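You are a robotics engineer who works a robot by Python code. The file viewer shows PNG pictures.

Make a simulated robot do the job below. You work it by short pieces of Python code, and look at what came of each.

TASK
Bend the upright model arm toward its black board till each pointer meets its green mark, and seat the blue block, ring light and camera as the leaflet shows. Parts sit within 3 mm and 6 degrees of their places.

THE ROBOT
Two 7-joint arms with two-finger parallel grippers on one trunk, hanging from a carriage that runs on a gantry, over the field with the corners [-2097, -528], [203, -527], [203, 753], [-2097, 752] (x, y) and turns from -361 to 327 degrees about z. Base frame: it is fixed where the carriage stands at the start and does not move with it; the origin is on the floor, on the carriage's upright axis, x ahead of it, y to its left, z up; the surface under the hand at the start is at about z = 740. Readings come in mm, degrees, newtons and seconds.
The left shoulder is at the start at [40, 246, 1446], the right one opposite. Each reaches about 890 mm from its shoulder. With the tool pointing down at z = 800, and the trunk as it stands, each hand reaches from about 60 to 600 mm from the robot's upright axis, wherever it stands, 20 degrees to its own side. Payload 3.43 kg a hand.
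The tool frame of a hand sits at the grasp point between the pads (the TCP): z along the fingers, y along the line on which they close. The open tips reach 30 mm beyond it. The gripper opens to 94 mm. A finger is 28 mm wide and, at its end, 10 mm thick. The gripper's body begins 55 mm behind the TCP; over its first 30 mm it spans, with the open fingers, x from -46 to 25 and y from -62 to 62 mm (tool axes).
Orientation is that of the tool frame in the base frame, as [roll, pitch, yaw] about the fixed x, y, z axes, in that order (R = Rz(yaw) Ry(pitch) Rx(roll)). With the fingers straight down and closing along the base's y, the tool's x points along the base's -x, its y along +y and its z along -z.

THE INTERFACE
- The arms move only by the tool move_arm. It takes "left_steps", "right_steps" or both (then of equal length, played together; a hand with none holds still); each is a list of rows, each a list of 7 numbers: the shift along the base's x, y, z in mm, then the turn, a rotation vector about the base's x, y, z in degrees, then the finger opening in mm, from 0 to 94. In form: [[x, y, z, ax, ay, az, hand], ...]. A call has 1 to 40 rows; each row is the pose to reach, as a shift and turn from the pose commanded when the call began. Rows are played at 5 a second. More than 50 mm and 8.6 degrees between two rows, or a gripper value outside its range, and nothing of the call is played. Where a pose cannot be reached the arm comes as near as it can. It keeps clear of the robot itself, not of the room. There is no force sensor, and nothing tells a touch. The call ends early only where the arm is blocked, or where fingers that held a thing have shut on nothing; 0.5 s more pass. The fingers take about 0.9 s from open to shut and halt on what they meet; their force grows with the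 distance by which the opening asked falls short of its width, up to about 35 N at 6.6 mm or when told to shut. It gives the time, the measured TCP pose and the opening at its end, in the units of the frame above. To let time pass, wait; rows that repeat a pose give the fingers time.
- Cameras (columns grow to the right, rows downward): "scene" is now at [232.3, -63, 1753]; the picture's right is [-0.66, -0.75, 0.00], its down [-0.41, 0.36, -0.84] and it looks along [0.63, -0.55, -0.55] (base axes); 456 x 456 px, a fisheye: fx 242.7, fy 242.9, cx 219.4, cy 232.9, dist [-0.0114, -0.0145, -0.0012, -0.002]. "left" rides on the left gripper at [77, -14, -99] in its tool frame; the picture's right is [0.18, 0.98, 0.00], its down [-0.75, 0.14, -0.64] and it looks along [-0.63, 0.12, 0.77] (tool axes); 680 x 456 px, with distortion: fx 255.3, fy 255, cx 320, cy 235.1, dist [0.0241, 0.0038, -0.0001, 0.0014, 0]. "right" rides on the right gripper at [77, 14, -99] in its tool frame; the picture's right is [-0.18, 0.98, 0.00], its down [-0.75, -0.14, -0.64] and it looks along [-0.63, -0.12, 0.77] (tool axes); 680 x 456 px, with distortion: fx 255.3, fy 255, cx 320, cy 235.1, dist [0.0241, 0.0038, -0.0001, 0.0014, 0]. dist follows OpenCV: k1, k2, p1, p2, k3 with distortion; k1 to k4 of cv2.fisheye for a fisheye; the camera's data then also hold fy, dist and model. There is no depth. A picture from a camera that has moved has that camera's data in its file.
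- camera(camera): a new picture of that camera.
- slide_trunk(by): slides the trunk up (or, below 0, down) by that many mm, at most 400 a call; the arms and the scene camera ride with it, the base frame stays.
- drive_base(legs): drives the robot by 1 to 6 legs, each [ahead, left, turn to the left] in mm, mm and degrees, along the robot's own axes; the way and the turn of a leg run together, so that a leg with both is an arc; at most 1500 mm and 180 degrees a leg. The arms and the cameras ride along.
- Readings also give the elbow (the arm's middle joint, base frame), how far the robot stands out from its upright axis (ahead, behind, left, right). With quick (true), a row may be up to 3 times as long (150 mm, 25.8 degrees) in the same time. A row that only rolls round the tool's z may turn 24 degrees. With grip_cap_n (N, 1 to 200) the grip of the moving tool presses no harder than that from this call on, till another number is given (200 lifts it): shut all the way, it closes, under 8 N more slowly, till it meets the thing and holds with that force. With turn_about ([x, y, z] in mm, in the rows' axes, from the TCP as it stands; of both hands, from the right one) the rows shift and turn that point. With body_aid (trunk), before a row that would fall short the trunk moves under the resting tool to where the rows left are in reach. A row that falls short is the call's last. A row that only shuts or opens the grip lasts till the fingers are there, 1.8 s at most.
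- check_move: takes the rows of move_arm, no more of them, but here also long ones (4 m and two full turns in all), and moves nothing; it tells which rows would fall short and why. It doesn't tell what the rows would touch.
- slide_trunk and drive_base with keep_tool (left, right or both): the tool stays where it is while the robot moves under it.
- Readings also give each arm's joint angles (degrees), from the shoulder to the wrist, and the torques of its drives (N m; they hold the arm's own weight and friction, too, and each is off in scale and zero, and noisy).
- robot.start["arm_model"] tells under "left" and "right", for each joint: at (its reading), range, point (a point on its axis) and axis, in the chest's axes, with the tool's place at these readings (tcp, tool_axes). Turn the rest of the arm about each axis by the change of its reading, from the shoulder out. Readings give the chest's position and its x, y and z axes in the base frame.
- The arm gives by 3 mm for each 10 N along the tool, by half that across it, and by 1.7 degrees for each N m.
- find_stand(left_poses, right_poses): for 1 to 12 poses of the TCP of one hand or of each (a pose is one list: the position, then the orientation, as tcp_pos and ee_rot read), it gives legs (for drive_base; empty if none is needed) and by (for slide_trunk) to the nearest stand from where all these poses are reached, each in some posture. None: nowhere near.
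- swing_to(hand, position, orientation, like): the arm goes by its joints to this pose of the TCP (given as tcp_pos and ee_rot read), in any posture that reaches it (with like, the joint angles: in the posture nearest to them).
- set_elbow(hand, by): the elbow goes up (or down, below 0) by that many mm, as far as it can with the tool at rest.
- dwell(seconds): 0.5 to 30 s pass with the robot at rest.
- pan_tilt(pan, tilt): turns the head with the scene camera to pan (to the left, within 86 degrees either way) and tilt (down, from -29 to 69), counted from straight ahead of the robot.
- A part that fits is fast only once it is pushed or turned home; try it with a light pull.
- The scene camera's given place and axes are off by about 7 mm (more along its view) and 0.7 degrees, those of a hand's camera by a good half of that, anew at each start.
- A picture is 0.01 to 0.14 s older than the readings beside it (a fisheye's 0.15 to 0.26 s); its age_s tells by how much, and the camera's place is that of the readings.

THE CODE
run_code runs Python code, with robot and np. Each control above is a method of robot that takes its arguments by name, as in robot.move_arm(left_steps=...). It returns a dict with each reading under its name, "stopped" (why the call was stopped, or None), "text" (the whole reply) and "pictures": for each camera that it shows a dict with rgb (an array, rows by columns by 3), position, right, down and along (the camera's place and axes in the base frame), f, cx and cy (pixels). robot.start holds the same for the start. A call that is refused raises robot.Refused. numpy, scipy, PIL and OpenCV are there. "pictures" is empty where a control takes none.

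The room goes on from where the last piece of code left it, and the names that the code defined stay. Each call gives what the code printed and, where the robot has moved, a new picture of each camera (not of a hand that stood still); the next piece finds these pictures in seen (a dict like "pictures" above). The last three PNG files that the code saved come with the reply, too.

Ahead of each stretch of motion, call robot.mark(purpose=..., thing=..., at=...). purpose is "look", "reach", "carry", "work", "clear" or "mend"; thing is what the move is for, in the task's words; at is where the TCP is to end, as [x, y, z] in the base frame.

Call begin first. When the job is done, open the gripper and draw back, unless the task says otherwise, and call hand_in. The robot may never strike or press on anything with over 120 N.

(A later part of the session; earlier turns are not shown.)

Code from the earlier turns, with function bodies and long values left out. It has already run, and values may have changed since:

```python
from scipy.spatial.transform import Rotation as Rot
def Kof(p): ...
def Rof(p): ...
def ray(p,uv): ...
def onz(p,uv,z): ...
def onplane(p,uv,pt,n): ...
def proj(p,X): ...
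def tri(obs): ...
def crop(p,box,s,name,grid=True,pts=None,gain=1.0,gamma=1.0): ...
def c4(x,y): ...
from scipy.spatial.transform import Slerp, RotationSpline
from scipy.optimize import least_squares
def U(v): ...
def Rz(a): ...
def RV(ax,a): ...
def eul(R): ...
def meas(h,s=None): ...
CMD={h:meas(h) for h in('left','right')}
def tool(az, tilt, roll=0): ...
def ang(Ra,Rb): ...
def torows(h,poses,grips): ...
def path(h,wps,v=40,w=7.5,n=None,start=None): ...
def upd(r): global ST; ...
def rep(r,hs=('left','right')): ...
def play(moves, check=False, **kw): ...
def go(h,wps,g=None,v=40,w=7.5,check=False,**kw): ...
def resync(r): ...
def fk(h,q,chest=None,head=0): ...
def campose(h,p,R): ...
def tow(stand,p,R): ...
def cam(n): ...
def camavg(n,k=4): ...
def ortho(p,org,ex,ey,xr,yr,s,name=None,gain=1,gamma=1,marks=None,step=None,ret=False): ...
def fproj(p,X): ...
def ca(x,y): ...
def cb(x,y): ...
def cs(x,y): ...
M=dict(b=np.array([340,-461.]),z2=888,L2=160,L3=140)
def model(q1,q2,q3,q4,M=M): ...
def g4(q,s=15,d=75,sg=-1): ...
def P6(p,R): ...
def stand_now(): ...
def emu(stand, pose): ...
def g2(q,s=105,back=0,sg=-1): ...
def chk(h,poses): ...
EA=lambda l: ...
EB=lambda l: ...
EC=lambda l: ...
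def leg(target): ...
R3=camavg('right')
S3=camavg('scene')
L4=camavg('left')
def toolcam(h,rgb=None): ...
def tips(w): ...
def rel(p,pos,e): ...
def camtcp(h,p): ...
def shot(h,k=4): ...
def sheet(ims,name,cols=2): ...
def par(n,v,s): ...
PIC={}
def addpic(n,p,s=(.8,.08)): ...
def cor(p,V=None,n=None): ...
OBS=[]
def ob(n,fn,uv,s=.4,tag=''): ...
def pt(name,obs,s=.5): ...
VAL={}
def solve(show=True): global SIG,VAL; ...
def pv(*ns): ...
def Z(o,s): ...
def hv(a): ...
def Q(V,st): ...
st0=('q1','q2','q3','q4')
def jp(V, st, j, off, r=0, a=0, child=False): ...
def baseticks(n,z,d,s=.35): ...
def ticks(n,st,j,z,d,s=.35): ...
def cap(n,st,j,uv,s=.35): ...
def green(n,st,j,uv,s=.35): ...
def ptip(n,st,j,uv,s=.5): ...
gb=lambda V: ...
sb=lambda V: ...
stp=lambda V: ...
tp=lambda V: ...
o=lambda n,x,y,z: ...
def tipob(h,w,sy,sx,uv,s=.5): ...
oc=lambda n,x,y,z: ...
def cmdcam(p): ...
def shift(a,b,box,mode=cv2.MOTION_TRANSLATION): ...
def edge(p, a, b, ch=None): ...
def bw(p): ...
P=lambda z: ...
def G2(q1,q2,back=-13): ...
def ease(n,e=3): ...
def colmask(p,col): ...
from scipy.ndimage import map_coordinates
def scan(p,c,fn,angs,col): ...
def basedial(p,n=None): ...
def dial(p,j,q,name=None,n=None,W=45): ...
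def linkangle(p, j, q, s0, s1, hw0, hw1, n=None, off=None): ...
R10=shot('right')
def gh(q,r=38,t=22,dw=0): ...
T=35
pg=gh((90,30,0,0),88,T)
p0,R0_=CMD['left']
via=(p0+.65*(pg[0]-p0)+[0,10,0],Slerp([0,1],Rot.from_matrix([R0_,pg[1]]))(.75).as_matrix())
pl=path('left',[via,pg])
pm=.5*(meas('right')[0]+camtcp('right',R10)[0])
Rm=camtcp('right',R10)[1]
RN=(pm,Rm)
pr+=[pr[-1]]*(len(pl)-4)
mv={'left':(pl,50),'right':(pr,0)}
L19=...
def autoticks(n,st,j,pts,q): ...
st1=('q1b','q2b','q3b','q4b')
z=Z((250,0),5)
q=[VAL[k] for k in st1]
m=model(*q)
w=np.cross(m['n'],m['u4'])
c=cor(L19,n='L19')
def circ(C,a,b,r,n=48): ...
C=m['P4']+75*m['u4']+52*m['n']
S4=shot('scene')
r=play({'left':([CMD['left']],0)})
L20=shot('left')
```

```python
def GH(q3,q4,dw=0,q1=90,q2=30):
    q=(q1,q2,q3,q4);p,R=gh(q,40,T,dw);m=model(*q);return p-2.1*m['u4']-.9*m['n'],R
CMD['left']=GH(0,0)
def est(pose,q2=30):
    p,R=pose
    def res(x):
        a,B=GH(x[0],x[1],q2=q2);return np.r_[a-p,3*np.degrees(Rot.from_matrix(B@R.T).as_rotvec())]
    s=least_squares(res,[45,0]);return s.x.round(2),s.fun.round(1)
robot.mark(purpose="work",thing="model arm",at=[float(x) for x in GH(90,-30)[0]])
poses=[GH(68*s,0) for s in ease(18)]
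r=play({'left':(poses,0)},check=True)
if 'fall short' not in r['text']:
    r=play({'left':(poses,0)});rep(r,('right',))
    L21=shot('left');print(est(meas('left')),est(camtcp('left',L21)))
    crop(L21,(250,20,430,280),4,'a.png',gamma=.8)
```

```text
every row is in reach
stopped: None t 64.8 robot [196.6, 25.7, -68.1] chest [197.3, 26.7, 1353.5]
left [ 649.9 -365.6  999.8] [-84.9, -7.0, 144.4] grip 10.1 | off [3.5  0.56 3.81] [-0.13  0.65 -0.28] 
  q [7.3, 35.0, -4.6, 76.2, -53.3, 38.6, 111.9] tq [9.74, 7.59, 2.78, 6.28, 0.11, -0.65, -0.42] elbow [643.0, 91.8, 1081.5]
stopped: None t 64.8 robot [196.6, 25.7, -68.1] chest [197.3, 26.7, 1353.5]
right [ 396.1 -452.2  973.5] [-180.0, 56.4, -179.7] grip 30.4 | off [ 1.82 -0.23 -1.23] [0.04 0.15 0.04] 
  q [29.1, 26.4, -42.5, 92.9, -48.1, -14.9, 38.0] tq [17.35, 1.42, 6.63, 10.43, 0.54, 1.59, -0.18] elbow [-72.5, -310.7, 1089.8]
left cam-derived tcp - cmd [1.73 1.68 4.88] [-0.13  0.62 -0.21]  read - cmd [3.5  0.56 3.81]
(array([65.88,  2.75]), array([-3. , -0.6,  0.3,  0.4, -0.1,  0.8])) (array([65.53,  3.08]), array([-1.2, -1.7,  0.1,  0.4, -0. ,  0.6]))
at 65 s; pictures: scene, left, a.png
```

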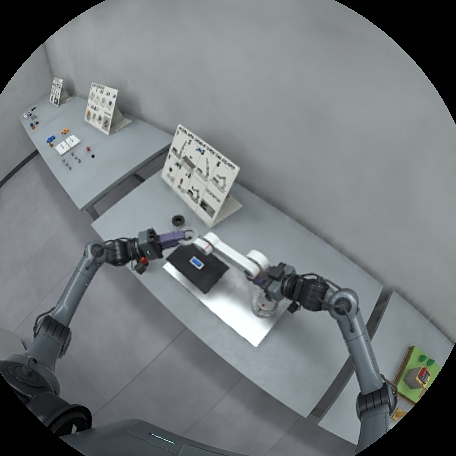

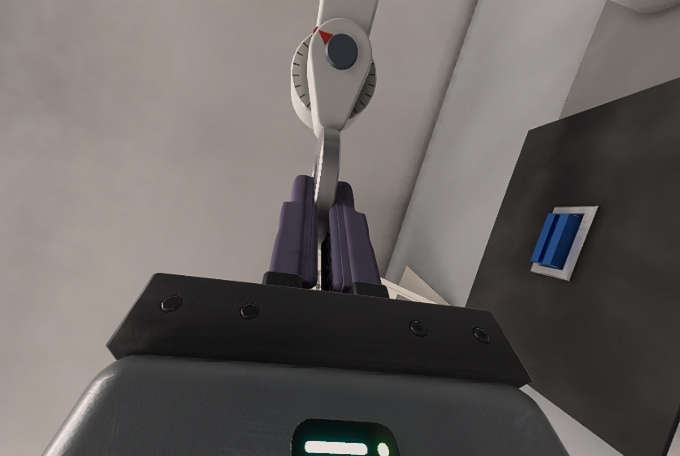

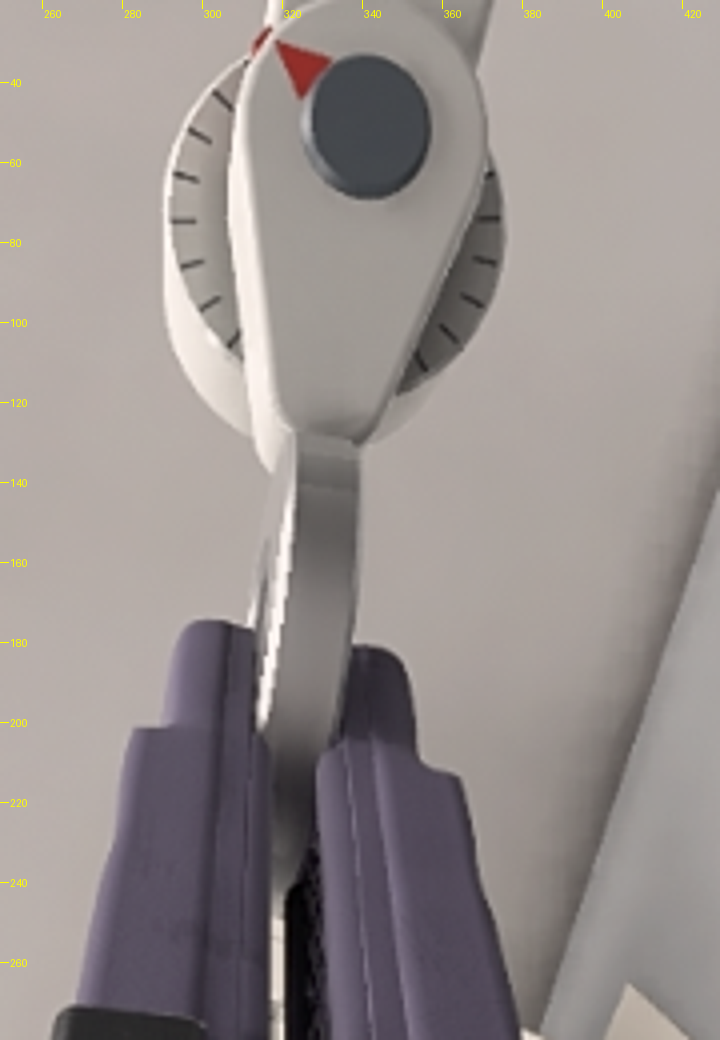

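```python
a=[(68-3*s,-32*s) for s in ease(8)]+[(65+26*s,-32+.5*s) for s in ease(9)]
poses=[GH(*x) for x in a]
r=play({'left':(poses,0)},check=True)
if 'fall short' not in r['text']:
    r=play({'left':(poses,0)});rep(r,('right',))
    L22=shot('left');print(est(meas('left')),est(camtcp('left',L22)))
    crop(L22,(250,0,430,280),4,'a.png',gamma=.8)
    dial(L22,4,(90,30,90,-30),'b.png',W=40)
```

```text
every row is in reach
stopped: None t 68.6 robot [196.6, 25.7, -68.1] chest [197.3, 26.7, 1353.5]
left [ 631.2 -365.7  961.9] [-90.3, 0.6, 145.0] grip 10.1 | off [2.53 0.46 4.43] [-0.1  -0.16  0.  ] 
  q [7.0, 34.9, -8.7, 75.1, -51.1, 34.9, 102.7] tq [10.21, 5.69, 2.0, 6.88, -0.34, 0.25, -0.16] elbow [639.2, 93.2, 1078.4]
stopped: None t 68.6 robot [196.6, 25.7, -68.1] chest [197.3, 26.7, 1353.5]
right [ 395.7 -452.3  973.8] [-180.0, 56.6, -179.8] grip 30.4 | off [ 1.42 -0.33 -0.93] [ 0.04 -0.05 -0.06] 
  q [28.9, 26.5, -42.4, 93.1, -47.9, -14.8, 37.9] tq [18.01, 1.61, 6.63, 10.19, 0.28, 1.7, -0.17] elbow [-75.5, -311.8, 1093.3]
left cam-derived tcp - cmd [1.67 0.01 3.77] [-0.07 -0.18  0.01]  read - cmd [2.53 0.46 4.43]
(array([ 89.01, -29.66]), array([-0.1, -0.5,  0.1,  0.3,  0. , -0. ])) (array([ 89.45, -30.16]), array([ 0.2, -0. , -0.1,  0.2, -0.1, -0. ]))
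joint 4 green (29.9, 8.5) pointer (30.2, 24.2)
at 69 s; pictures: scene, left, a.png, b.png
```

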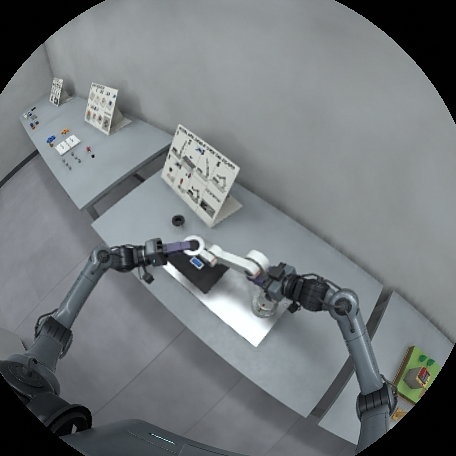

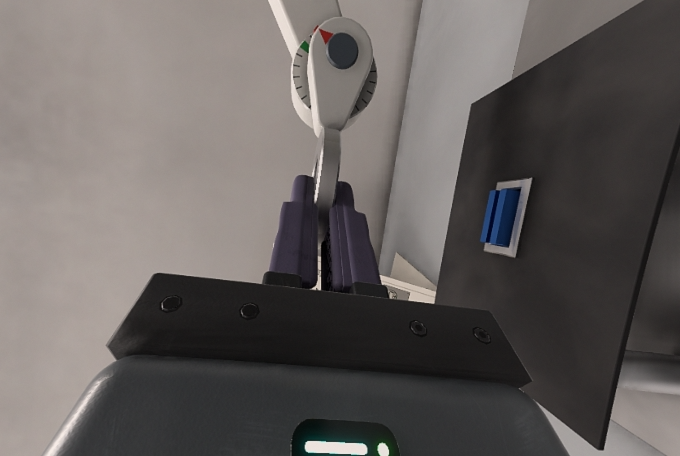

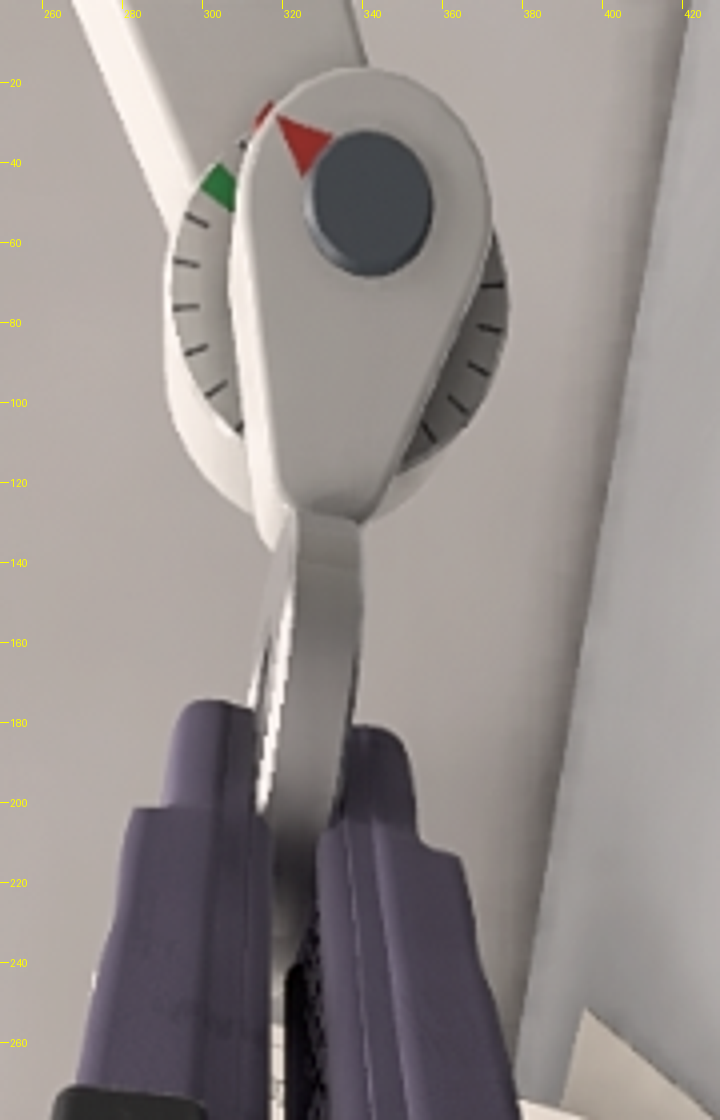

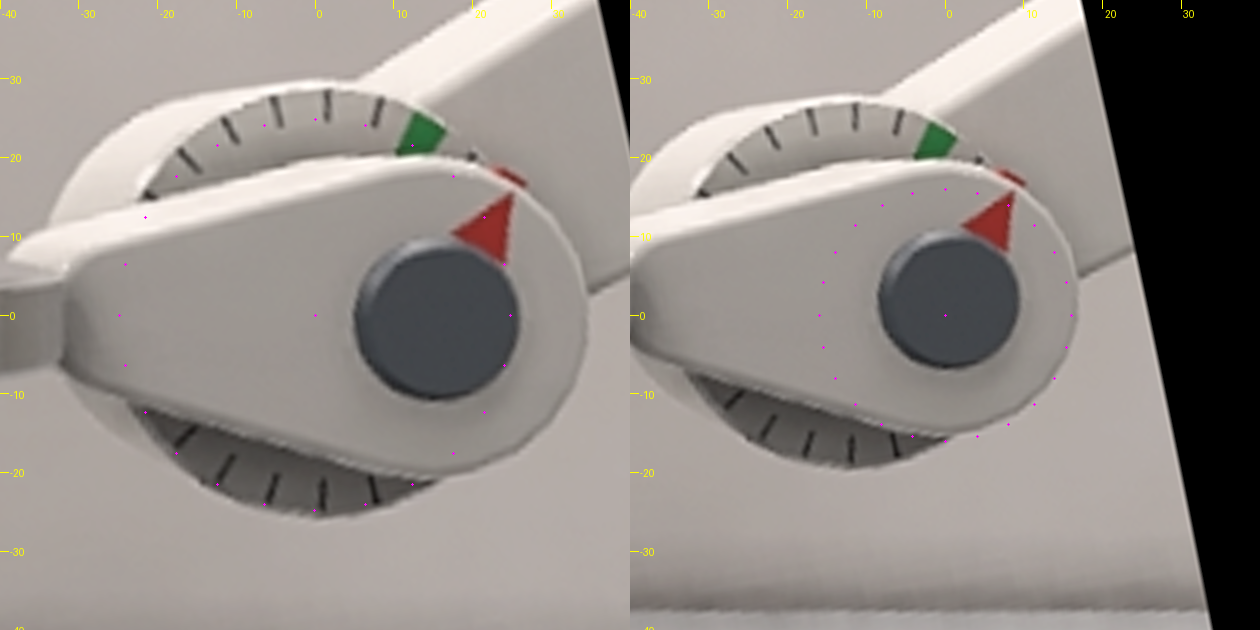

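```python
SC=[198,-125,-80,1355]
print(tri([(cor(L4,n='L4'),(609,73)),(cor(R3,n='R3'),Z((255,0),5)(489,492)),(cor(S3,n='S3'),fproj(S3,[[852,-272,748]])[0])]))
ret=gh((90,30,90,-30),105,T)
for az in(0,-20,-135,-150):
    Rt=tool(az,0)
    chk('left',[ret]+EC([([840,-510,900],Rt),([840,-510,783],Rt),([800,-490,1000],Rt),([609,-398,1045],Rt),([609,-398,992],Rt),([609,-398,1040],Rt),([795,-278,1000],Rt),([795,-278,815],Rt),([780,-290,1020],Rt),([609,-398,1090],Rt),([609,-398,1030],Rt),([609,-398,1110],Rt)]))
ortho(cor(L4,n='L4'),[0,0,812],[1,0,0],[0,1,0],(760,830),(-350,-245),8,'a.png')
```

```text
(array([ 799.16, -277.65,  815.1 ]), [0.5, 2.1, 1.7])
left left hand would fall short: row 4, 5, 6, 7, 8, 9, 10, 11, 12, 13 (row 4: joint 5, 7 at its end (1 is at the shoulder); short by 34.0 mm and 0.0 degrees; another posture of the arm reaches the last pose; with body_aid the robot looks for a place from which the rows are in reach)
left left hand would fall short: row 5, 6, 7, 8, 11, 12, 13 (row 5: joint 5, 7 at its end (1 is at the shoulder); short by 146.0 mm and 0.0 degrees; another posture of the arm reaches the last pose; with body_aid the robot looks for a place from which the rows are in reach)
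left left hand would fall short: row 11 (row 11: joint 5 at its end (1 is at the shoulder); short by 94.0 mm and 0.0 degrees; another posture of the arm reaches the last pose; with body_aid the robot looks for a place from which the rows are in reach)
left left hand would fall short: row 11 (row 11: joint 5 at its end (1 is at the shoulder); short by 94.0 mm and 0.0 degrees; another posture of the arm reaches the last pose; with body_aid the robot looks for a place from which the rows are in reach)
at 69 s; pictures: scene, a.png
```

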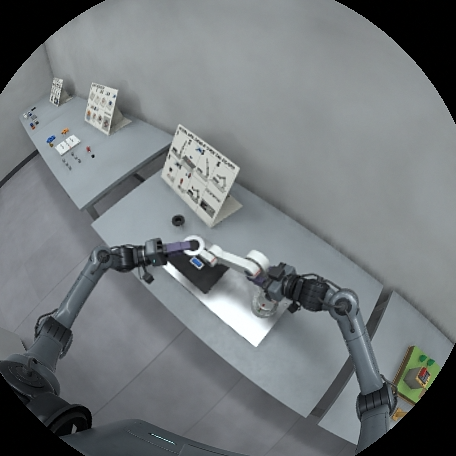

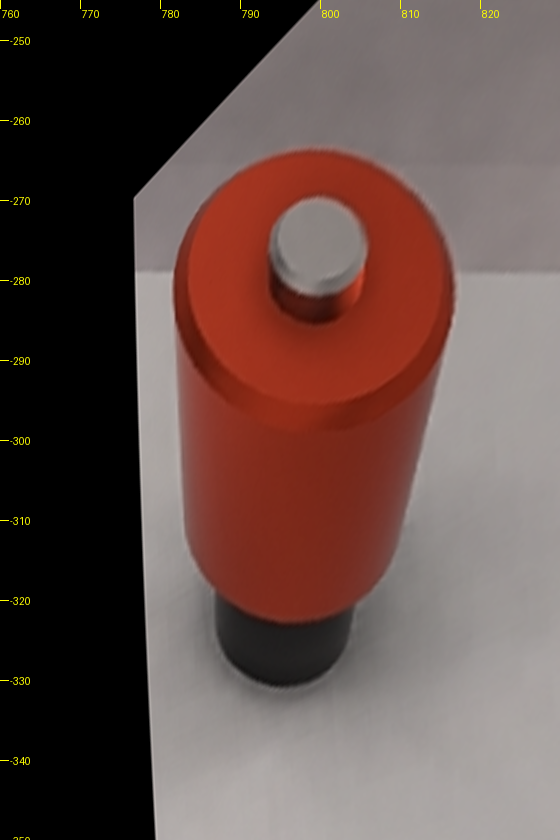

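```python
r=play({'left':([GH(91.35,-31.5),GH(91.6,-31.5)],0)})
print(est(meas('left')))
robot.mark(purpose="clear",thing="model arm",at=[float(x) for x in gh((90,30,90,-30),105,T)[0]])
N=GH(89.85,-30)
pl=[N,N,N,N]+path('left',[gh((90,30,90,-30),105,T)],n=9,start=N)
zr=RN[1][:,2]
pr=[RN,RN,RN,RN]+path('right',[(RN[0]-85*zr,RN[1]),(RN[0]-135*zr+[0,75,0],Rz(-8)@RN[1])],n=9,start=RN)
print(np.array([p for p,R in pr])-RN[0])
mv={'left':(pl,[0]+[45]*3+[80]*9),'right':(pr,[0]+[62]*12)}
r=play(mv,check=True)
if 'fall short' not in r['text']:
    r=play(mv)
    L23=shot('left');R11=shot('right');crop(R11,(180,0,420,300),4,'a.png')
```

```text
stopped: None t 69.2 robot [196.6, 25.7, -68.1] chest [197.3, 26.6, 1353.5]
left [ 631.8 -366.3  959.8] [-89.8, 0.1, 145.1] grip 10.1 | off [ 3.89 -0.14  4.59] [-0.22 -0.07  0.1 ] 
  q [7.1, 34.6, -8.9, 74.5, -51.2, 35.4, 102.6] tq [9.79, 6.01, 2.76, 7.86, -0.41, 0.38, -0.02] elbow [639.6, 91.6, 1079.4]
(array([ 89.17, -29.05]), array([-0.9,  0.1,  0.5,  0.7,  0.3, -0.3]))
[[   0.      0.      0.  ]
 [   0.      0.      0.  ]
 [   0.      0.      0.  ]
 [   0.      0.      0.  ]
 [  -4.9    -0.05    3.23]
 [ -19.12   -0.16   12.63]
 [ -40.95   -0.26   27.05]
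 [ -63.21   -0.3    41.75]
 [ -80.85    3.45   53.4 ]
 [ -96.03   24.11   63.43]
 [-106.35   50.49   70.25]
 [-111.25   68.41   73.49]
 [-112.64   74.53   74.4 ]]
every row is in reach
stopped: None t 72.9 robot [196.5, 25.7, -68.1] chest [198.4, 27.2, 1354.6]
left [ 665.8 -312.5  959.9] [-89.8, 0.1, 145.1] grip 80.3 | off [-3.5  -0.48  1.16] [-0.22  0.03  0.1 ] 
  q [1.4, 40.0, -4.5, 75.6, -53.6, 41.4, 101.9] tq [10.61, 10.69, 5.73, 6.35, 0.44, 0.88, 0.0] elbow [656.6, 128.2, 1092.2]
right [ 283.8 -376.6 1048.6] [-179.7, 56.4, 172.3] grip 62.5 | off [-0.34  0.83  1.12] [-0.11  0.17 -0.21] 
  q [11.7, 45.0, -30.2, 128.9, -47.8, -24.2, 56.1] tq [11.17, 6.28, 5.99, 6.87, 1.31, 0.59, -0.21] elbow [-198.5, -263.1, 1114.4]
left cam-derived tcp - cmd [-3.77  0.39  1.41] [-0.02 -0.04  0.08]  read - cmd [-3.5  -0.48  1.16]
right cam-derived tcp - cmd [1.34 1.07 0.9 ] [-0.17  0.17 -0.13]  read - cmd [-0.34  0.83  1.12]
at 73 s; pictures: scene, right, left, a.png
```

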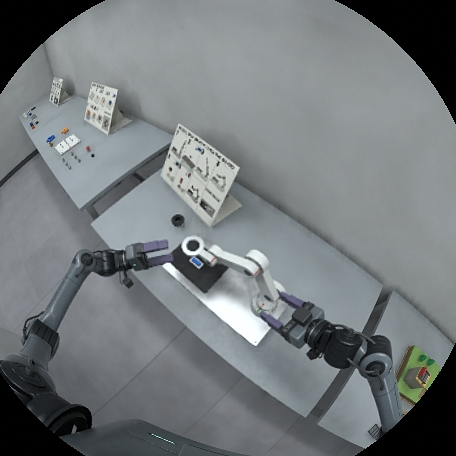

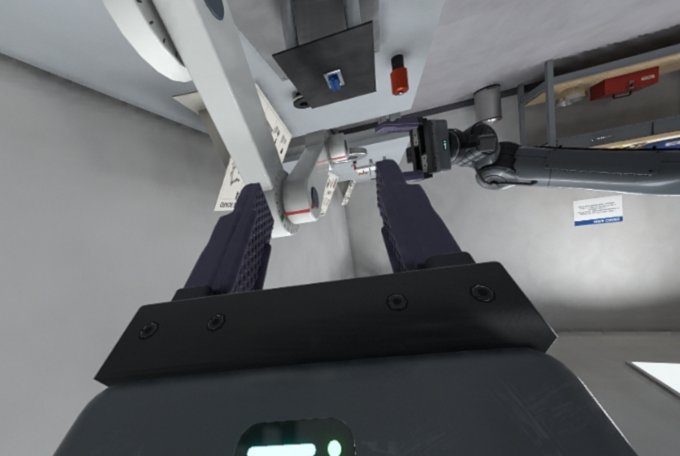

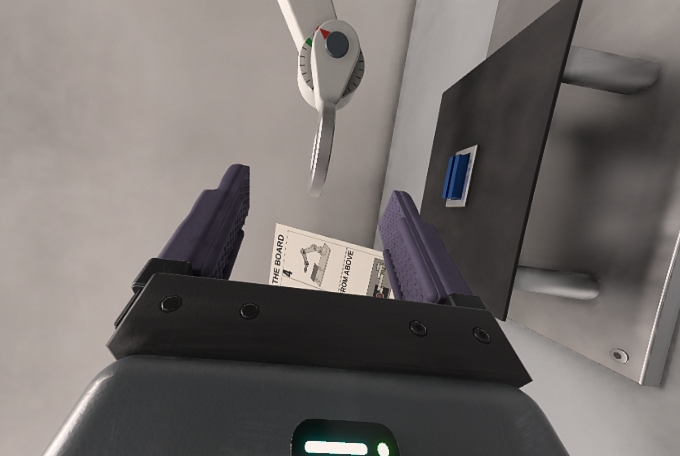

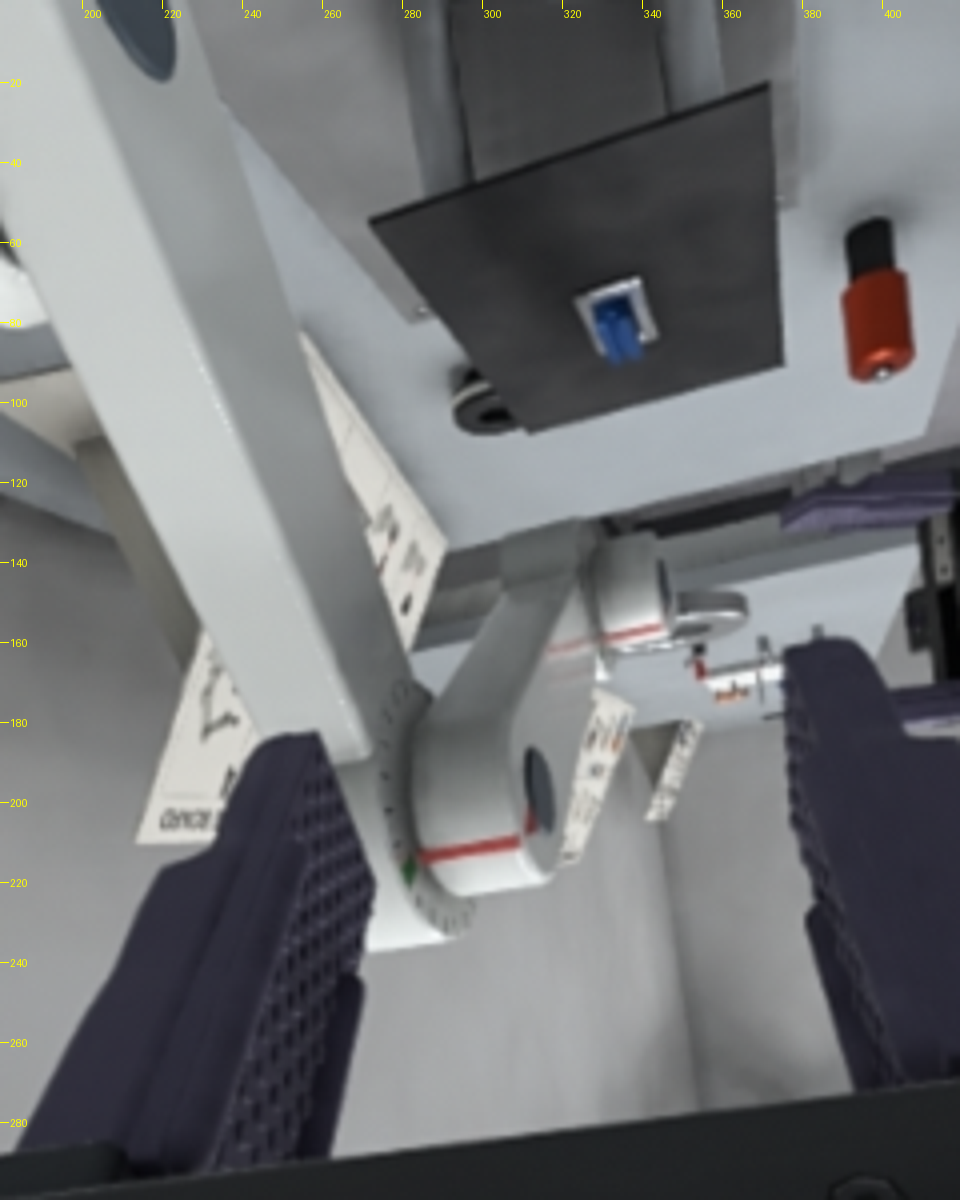

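```python
CMD['left']=(CMD['left'][0]+[-3.5,0,1.2],CMD['left'][1])
from scipy.ndimage import gaussian_filter
def findticks(n,st,j,q,ks,rad=2.5,add=True):
    p=PIC[n];V=dict(VAL,**dict(zip(st,q)));c=cor(p);g=p['rgb'].astype(float).mean(2)
    from scipy.ndimage import grey_closing
    dk=(grey_closing(g,size=(5,5))-g)/(grey_closing(g,size=(5,5))+5)
    pr_=fproj(c,np.array([jp(V,st,j,V['e%d'%j],V['r%d'%j],15*k) for k in ks]));sm=gaussian_filter(dk,1.2)
    best=max(((map_coordinates(sm,(pr_+[a,b])[:,::-1].T,order=1).sum(),a,b) for a in np.arange(-4,4,.25) for b in np.arange(-4,4,.25)));pr_=pr_+best[1:]
    d={};Y,X=np.mgrid[:g.shape[0],:g.shape[1]]
    for k,uv in zip(ks,pr_):
        for it in range(3):
            w=np.clip(dk-.06,0,1)*(np.hypot(X-uv[0],Y-uv[1])<rad+1.5);uv=np.array([(w*X).sum(),(w*Y).sum()])/(w.sum()+1e-9)
        if w.sum()>.3: d[k]=tuple(uv)
    if add: ticks(n,st,j,lambda a,b:(a,b),d)
    return list(d.values())
addpic('L23',L23);addpic('R11',R11);st2=('q1c','q2c','q3c','q4c')
for n,v,s in zip(st2,(90,30,90,-30),(2,2,2,2)): par(n,v,s)
pts=findticks('L23',st2,4,(90,29.8,89.5,-29.3),[3,4,5,6,7,-7,-8,-9,-10,-11])
crop(L23,(280,10,380,130),9,'a.png',pts=pts,gamma=.8);crop(R11,(265,125,375,245),9,'b.png')
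crop(L23,(415,80,525,220),7,'c.png',gamma=.8)
```

```text
at 73 s; pictures: a.png, b.png, c.png
```

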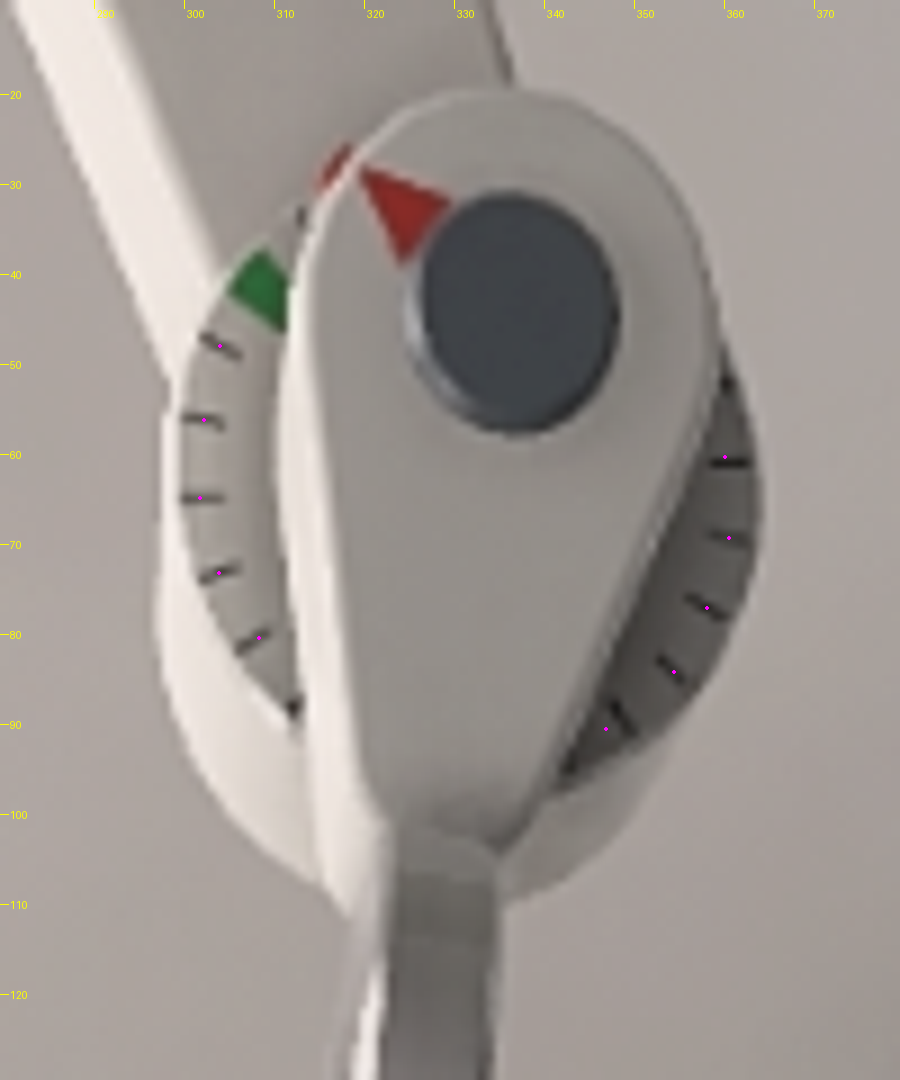

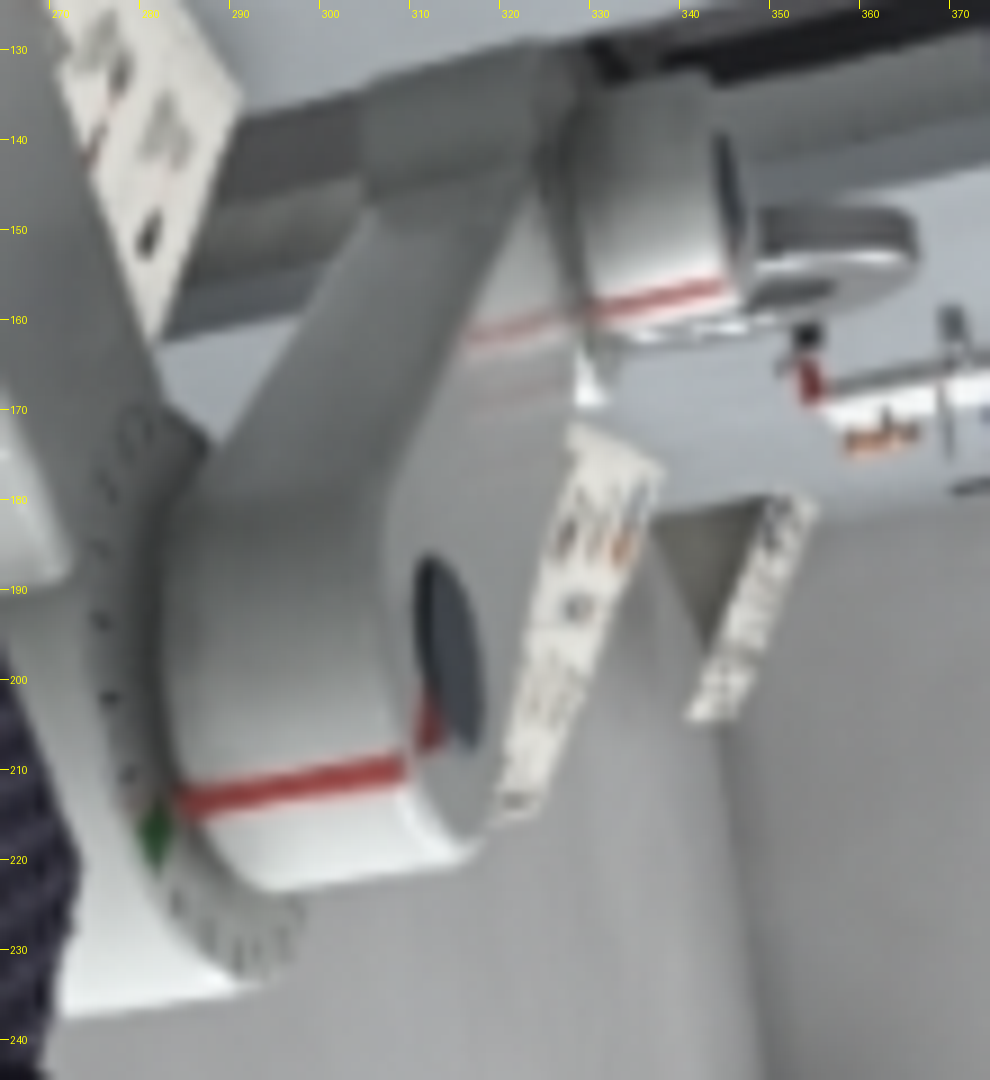

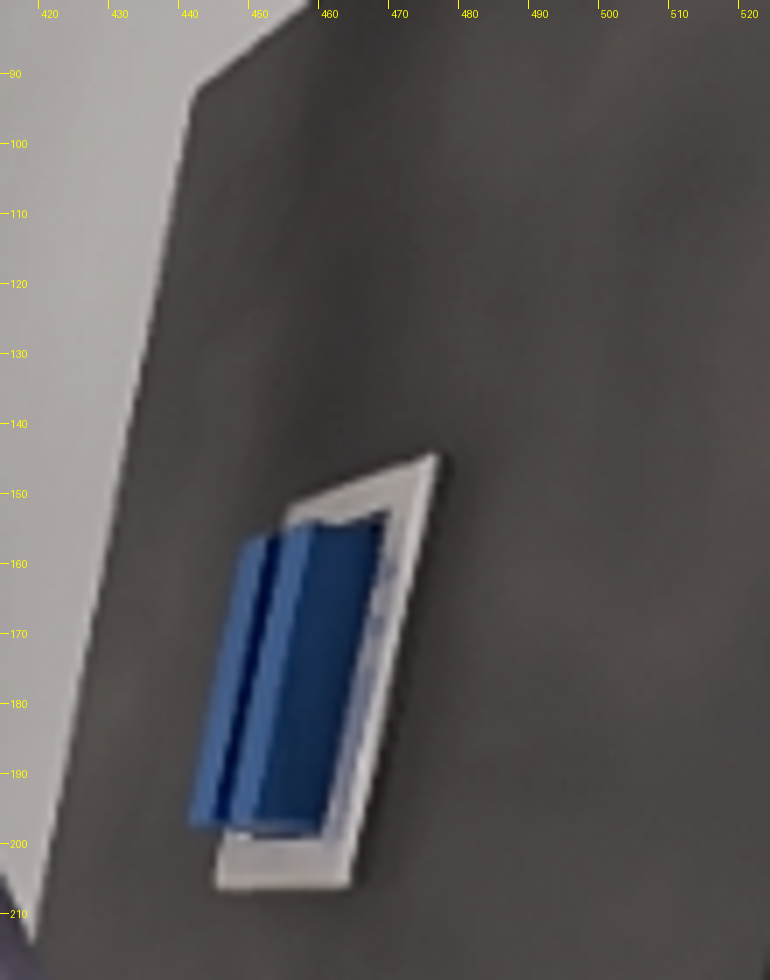

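```python
OBS[:]=[o_ for o_ in OBS if not(o_[0]=='L23' and o_[4] in('t4_-11','t4_-7'))]
z=Z((280,10),9);cap('L23',st2,4,z(520,310),.4);ptip('L23',st2,4,z(358,165))
z=Z((265,125),9);cap('R11',st2,3,z(454,653),.5);green('R11',st2,3,z(156,836),.4)
ticks('R11',st2,3,z,{5:(129,776),4:(109,697),3:(100,620),2:(100,549),7:(178,903)},.5)
ob('R11',lambda V:jp(V,st2,3,V['e3']+.5,V['s3'],0,True),z(180,805),.5,'strip3');ob('R11',lambda V:jp(V,st2,3,V['c3']-3,V['s3'],0,True),z(405,768),.7,'strip3')
cap('R11',st2,4,z(734,192),.7)
z=Z((180,0),4);pt('bc2',[('R11',z(769,86))],.6);pt('bc1',[('R11',z(528,434)),('L23',Z((415,80),7)(33,943))],.5)
pt('bc3',[('R11',z(371,222)),('L23',Z((415,80),7)(194,90)),oc('R0',507,-464,834)],.6)
pt('stud',[('R11',z(881,374)),('L4',(609,73)),('R3',Z((255,0),5)(489,492))],.5)
par('a4',60,.3);par('g3',90,.3)
solve();pv('b','z2','L2','L3',*st2,'bc1','bc3','stud','ring','m_left')
q=[VAL[k] for k in st2];M.update(b=VAL['b'].copy(),z2=VAL['z2'],L2=VAL['L2'],L3=VAL['L3']);m=model(*q);print(m['P4'],m['P4']+75*m['u4']+52*m['n'])
c=cor(L23,n='L23')
sheet([ortho(c,[0,y,0],[1,0,0],[0,0,1],(578,643),(822,858),16,gamma=.6,ret=True,step=2) for y in(-385.6,-391.5)],'a.png',1)
```

```text
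cost 321.77698947842225 n 408
L2 57 rms 0.24 [-0.11 -0.05 -0.23 -0.02  0.04 -0.04] []
R3 23 rms 0.25 [-0.   -0.07  0.41  0.03 -0.03 -0.01] []
S0 8 rms 0.28 [ 0.15 -0.07 -0.19  0.01 -0.01 -0.05] []
S1 5 rms 0.25 [ 0.32 -0.36  0.16 -0.04  0.01  0.08] []
S2 5 rms 0.28 [-0.32 -0.04  0.08  0.02  0.01 -0.07] []
L0 4 rms 0.38 [ 0.03 -0.45  0.48 -0.04 -0.03  0.01] []
R0 5 rms 0.44 [ 0.06  0.41 -0.05  0.04  0.03  0.02] []
S3 3 rms 0.16 [-0.18  0.23 -0.02  0.04  0.03 -0.  ] []
L4 3 rms 0.06 [ 0.74  0.17  0.02 -0.   -0.03  0.02] []
L5 2 rms 0.08 [-0.14 -0.51 -0.33 -0.01  0.01 -0.01] []
R2 2 rms 0.14 [-0.15 -0.03 -0.17  0.    0.03 -0.01] []
Tleft 7 rms 0.26 [ 0.12  0.16  0.16 -0.    0.01 -0.01] []
L6 2 rms 0.11 [-1.08 -0.62  0.42 -0.02  0.02 -0.02] []
L7 4 rms 0.41 [ 0.28  1.13 -0.61  0.03  0.01  0.01] []
R1 4 rms 0.29 [ 0.07  0.12 -0.35 -0.    0.01  0.02] []
L12 27 rms 0.19 [-0.21 -0.68 -0.19 -0.03 -0.01 -0.02] []
Tright 3 rms 0.27 [ 0.15 -0.09  0.01  0.    0.    0.  ] []
R4 1 rms 0.14 [-0.33 -0.08  0.51  0.01 -0.02  0.01] []
L19 13 rms 0.19 [-0.17  0.32 -0.44  0.01 -0.01 -0.02] []
L23 12 rms 10.85 [ 1.43  0.7   0.42  0.   -0.1   0.04] [('bc1', [-9.1, 52.3])]
R11 14 rms 0.33 [-0.37 -0.23  0.07  0.    0.    0.02] []
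b [ 332.68 -450.39] +- [0.5  0.52]
z2 890.49 +- 0.54
L2 159.55 +- 0.39
L3 140.35 +- 0.39
q1c 90.22 +- 0.27
q2c 29.85 +- 0.32
q3c 89.79 +- 0.37
q4c -29.68 +- 1.23
bc1 [ 704.54 -461.86  833.31] +- [1.35 0.79 1.07]
bc3 [ 510.1  -462.88  831.63] +- [0.92 0.75 0.87]
stud [ 799.23 -277.76  814.78] +- [0.75 1.03 1.02]
ring [ 839.55 -511.03  764.75] +- [0.82 0.93 1.16]
m_left [ 0.51 -1.02 -2.16 -0.21 -0.1   0.3 ] +- [0.45 0.57 0.57 0.11 0.09 0.08]
[ 534.08 -449.61  959.47] [ 608.87 -397.32  959.52]
at 73 s; pictures: a.png
```

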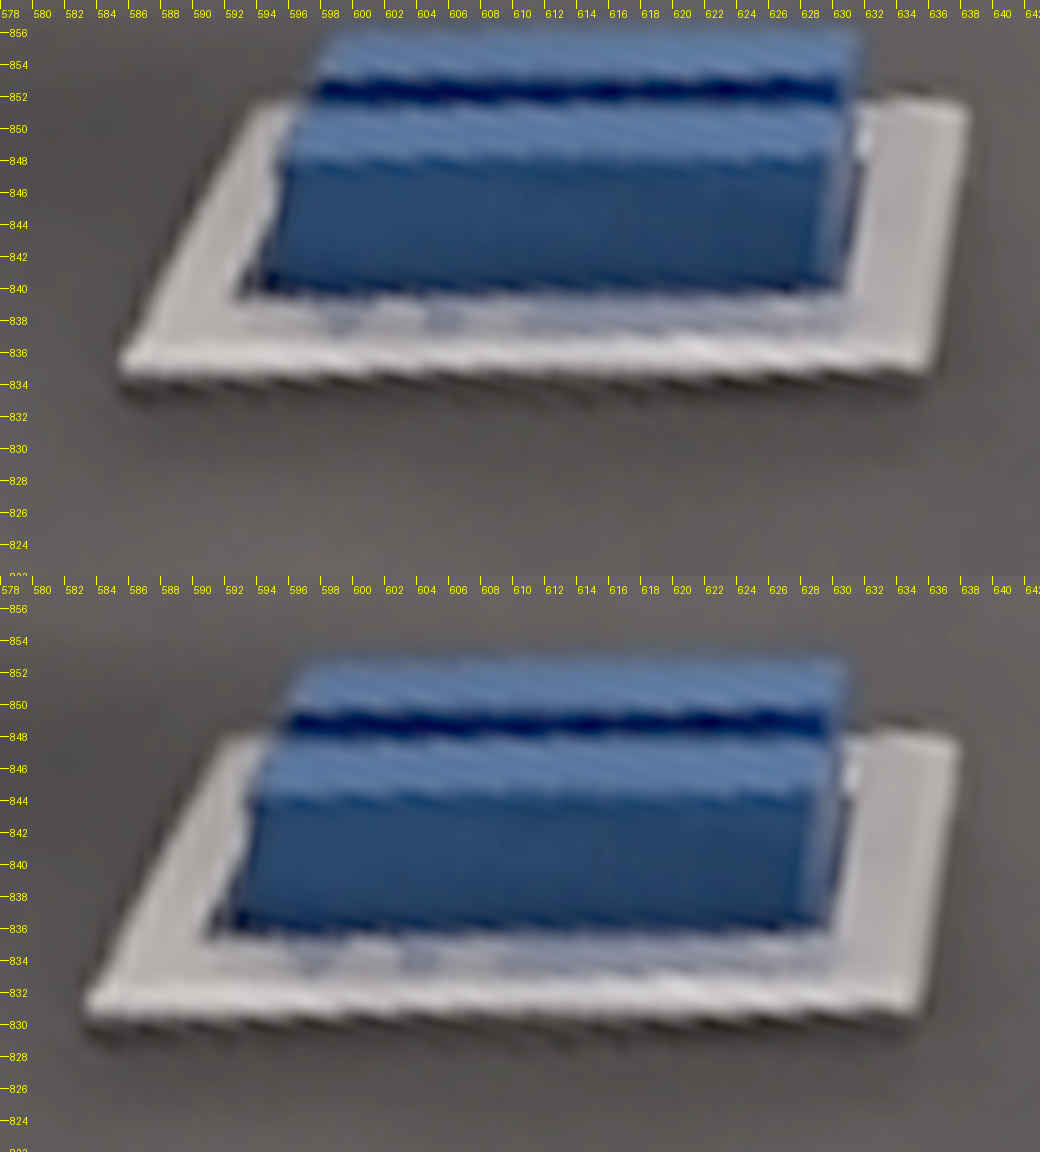

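```python
OBS[:]=[o_ for o_ in OBS if not(o_[0]=='L23' and o_[4]=='bc1')]
solve(False);pv(*st2,'ring','stud')
q=[VAL[k] for k in st2];M.update(b=VAL['b'].copy(),z2=VAL['z2'],L2=VAL['L2'],L3=VAL['L3']);m=model(*q);print(m['P4'],m['P4']+75*m['u4']+52*m['n'])
RT=tool(-145,0)
robot.mark(purpose="reach",thing="ring light",at=[840,-510,785])
tg=emu(SC,([840,-510,890],RT));print(tg[0])
r=go('left',[tg],g=84,check=True)
if 'fall short' not in r['text']:
    r=go('left',[tg],g=84)
    r=robot.drive_base(legs=[leg(SC)]);resync(r)
    L24=shot('left');R12=shot('right')
    ortho(cor(L24),[0,0,764.7],[1,0,0],[0,1,0],(795,885),(-555,-465),10,'a.png',gamma=.6,step=5)
```

```text
q1c 90.36 +- 0.27
q2c 29.65 +- 0.33
q3c 90.32 +- 0.37
q4c -29.63 +- 1.24
ring [ 839.89 -510.55  764.93] +- [0.82 0.93 1.16]
stud [ 799.11 -278.03  815.12] +- [0.75 1.03 1.02]
[ 533.17 -448.99  958.95] [ 607.84 -396.52  958.51]
[ 904.09 -218.64  889.6 ]
every row is in reach
stopped: None t 77.6 robot [196.5, 25.7, -68.1] chest [198.5, 27.1, 1354.6]
left [ 905.7 -219.4  889. ] [180.0, -0.1, 46.8] grip 83.9 | off [ 1.61 -0.76 -0.6 ] [ 0.07 -0.07 -0.1 ] 
  q [76.2, 56.0, -110.0, 55.5, -59.2, 10.4, 28.7] tq [16.9, 3.14, 5.68, -2.29, -0.09, -0.08, 0.0] elbow [762.0, -8.9, 1294.0]
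stopped: None t 79.4 robot [196.4, -127.0, -80.1] chest [198.9, -123.1, 1354.7]
left [ 840.8 -511.2  888.6] [179.9, -0.2, 34.9] grip 83.9 | off [0. 0. 0.] [0. 0. 0.] 
  q [76.2, 56.0, -110.0, 55.5, -59.2, 10.4, 28.7] tq [17.28, 3.51, 5.83, -1.87, -0.04, -0.15, 0.01] elbow [744.9, -280.2, 1292.4]
right [ 200.2 -535.3 1048.6] [-179.7, 56.3, 160.4] grip 62.5 | off [0. 0. 0.] [0. 0. 0.] 
  q [11.7, 45.0, -30.2, 128.9, -47.8, -24.1, 56.1] tq [10.72, 6.48, 6.1, 7.02, 1.41, 0.45, -0.19] elbow [-248.6, -322.4, 1112.9]
left cam-derived tcp - cmd [0.38 0.2  1.83] [-0.03  0.05 -0.02]  read - cmd [0. 0. 0.]
right cam-derived tcp - cmd [-0.56 -1.34 -1.44] [-0.05  0.01  0.15]  read - cmd [0. 0. 0.]
at 79 s; pictures: scene, right, left, a.png
```

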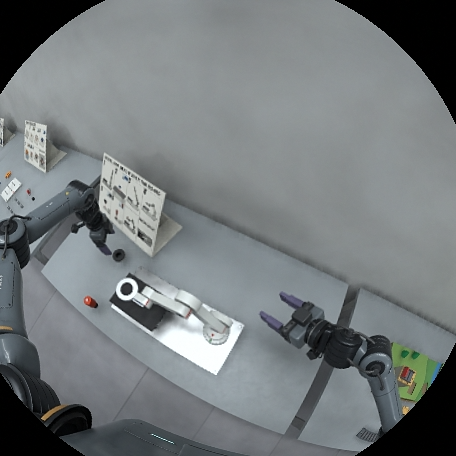

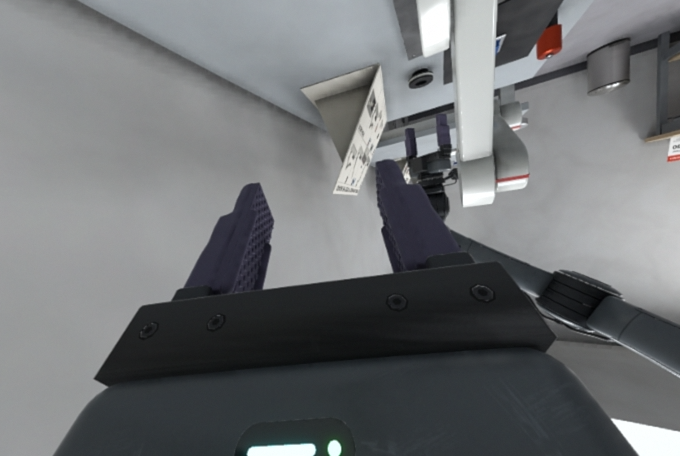

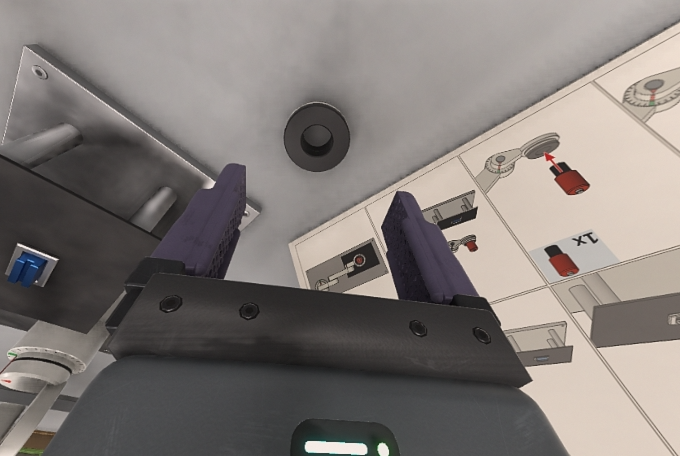

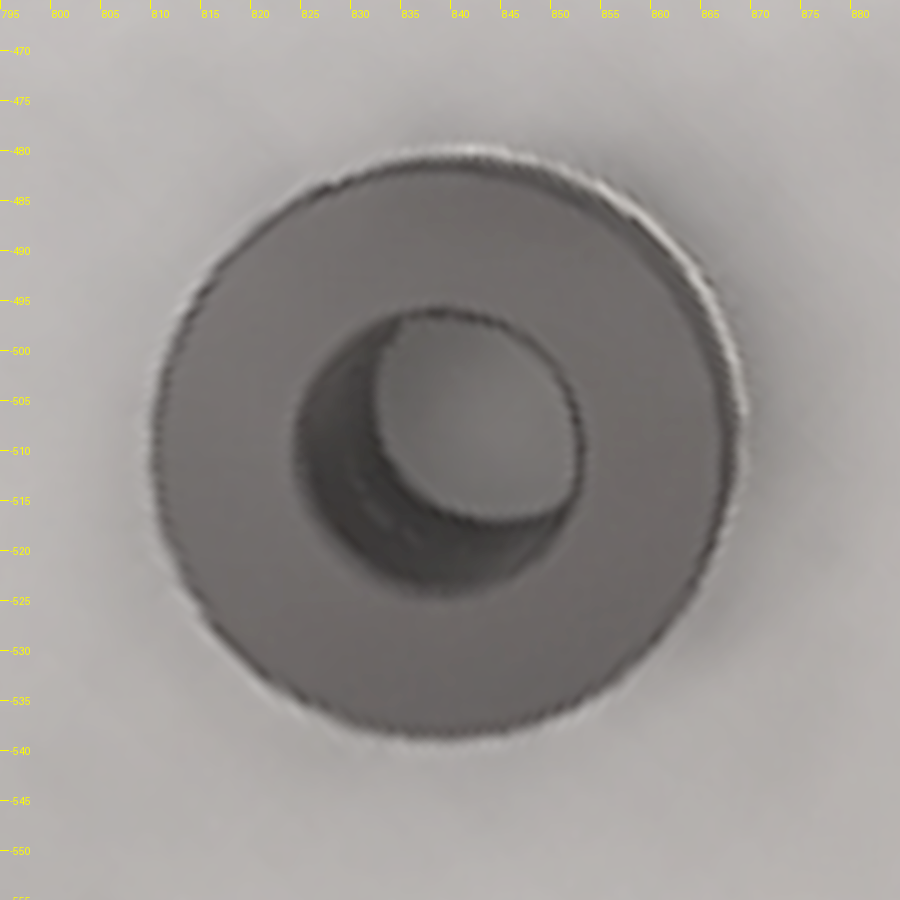

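```python
CMD['left']=(CMD['left'][0]+[.2,.1,.8],CMD['left'][1])
W=[([838.7,-510.6,786.7],RT)]
chk('left',W+[([815,-500,960],RT),([740,-465,1030],RT),([608,-397,1035],RT),([608,-397,996],RT)])
r=go('left',W,v=22,g=78)
r=play({'left':([CMD['left']],0)},grip_cap_n=20)
L25=shot('left');R13=shot('right')
crop(L25,(240,120,400,280),6,'a.png',gamma=.6);crop(R13,(390,55,460,125),10,'b.png',gamma=.7)
```

```text
left every row is in reach
stopped: None t 81.9 robot [196.3, -127.3, -80.1] chest [198.9, -123.6, 1354.7]
left [ 840.1 -511.1  787.8] [179.9, -0.2, 34.9] grip 77.7 | off [ 1.4 -0.5  1.1] [ 0.03 -0.22 -0.1 ] 
  q [61.9, 41.3, -111.7, 30.8, -48.7, 20.2, 26.4] tq [18.02, 5.56, 2.53, -4.12, 0.02, -0.11, -0.05] elbow [688.1, -318.0, 1215.0]
stopped: None t 83.7 robot [196.4, -127.3, -80.1] chest [198.9, -123.6, 1354.7]
left [ 839.9 -511.1  787.6] [179.9, -0.2, 34.9] grip 57.0 | off [ 1.2 -0.5  0.9] [ 0.03 -0.22 -0.1 ] 
  q [61.9, 41.3, -111.7, 30.7, -48.7, 20.3, 26.4] tq [18.17, 6.19, 2.61, -3.61, -0.01, -0.14, -0.07] elbow [688.1, -318.0, 1215.0]
left cam-derived tcp - cmd [ 0.29 -0.9   1.03] [ 0.05 -0.13 -0.13]  read - cmd [ 1.2 -0.5  0.9]
right cam-derived tcp - cmd [-0.85 -0.52 -0.21] [-0.09  0.01  0.06]  read - cmd [ 0.3 -0.9 -0.1]
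at 84 s; pictures: scene, left, a.png, b.png
```

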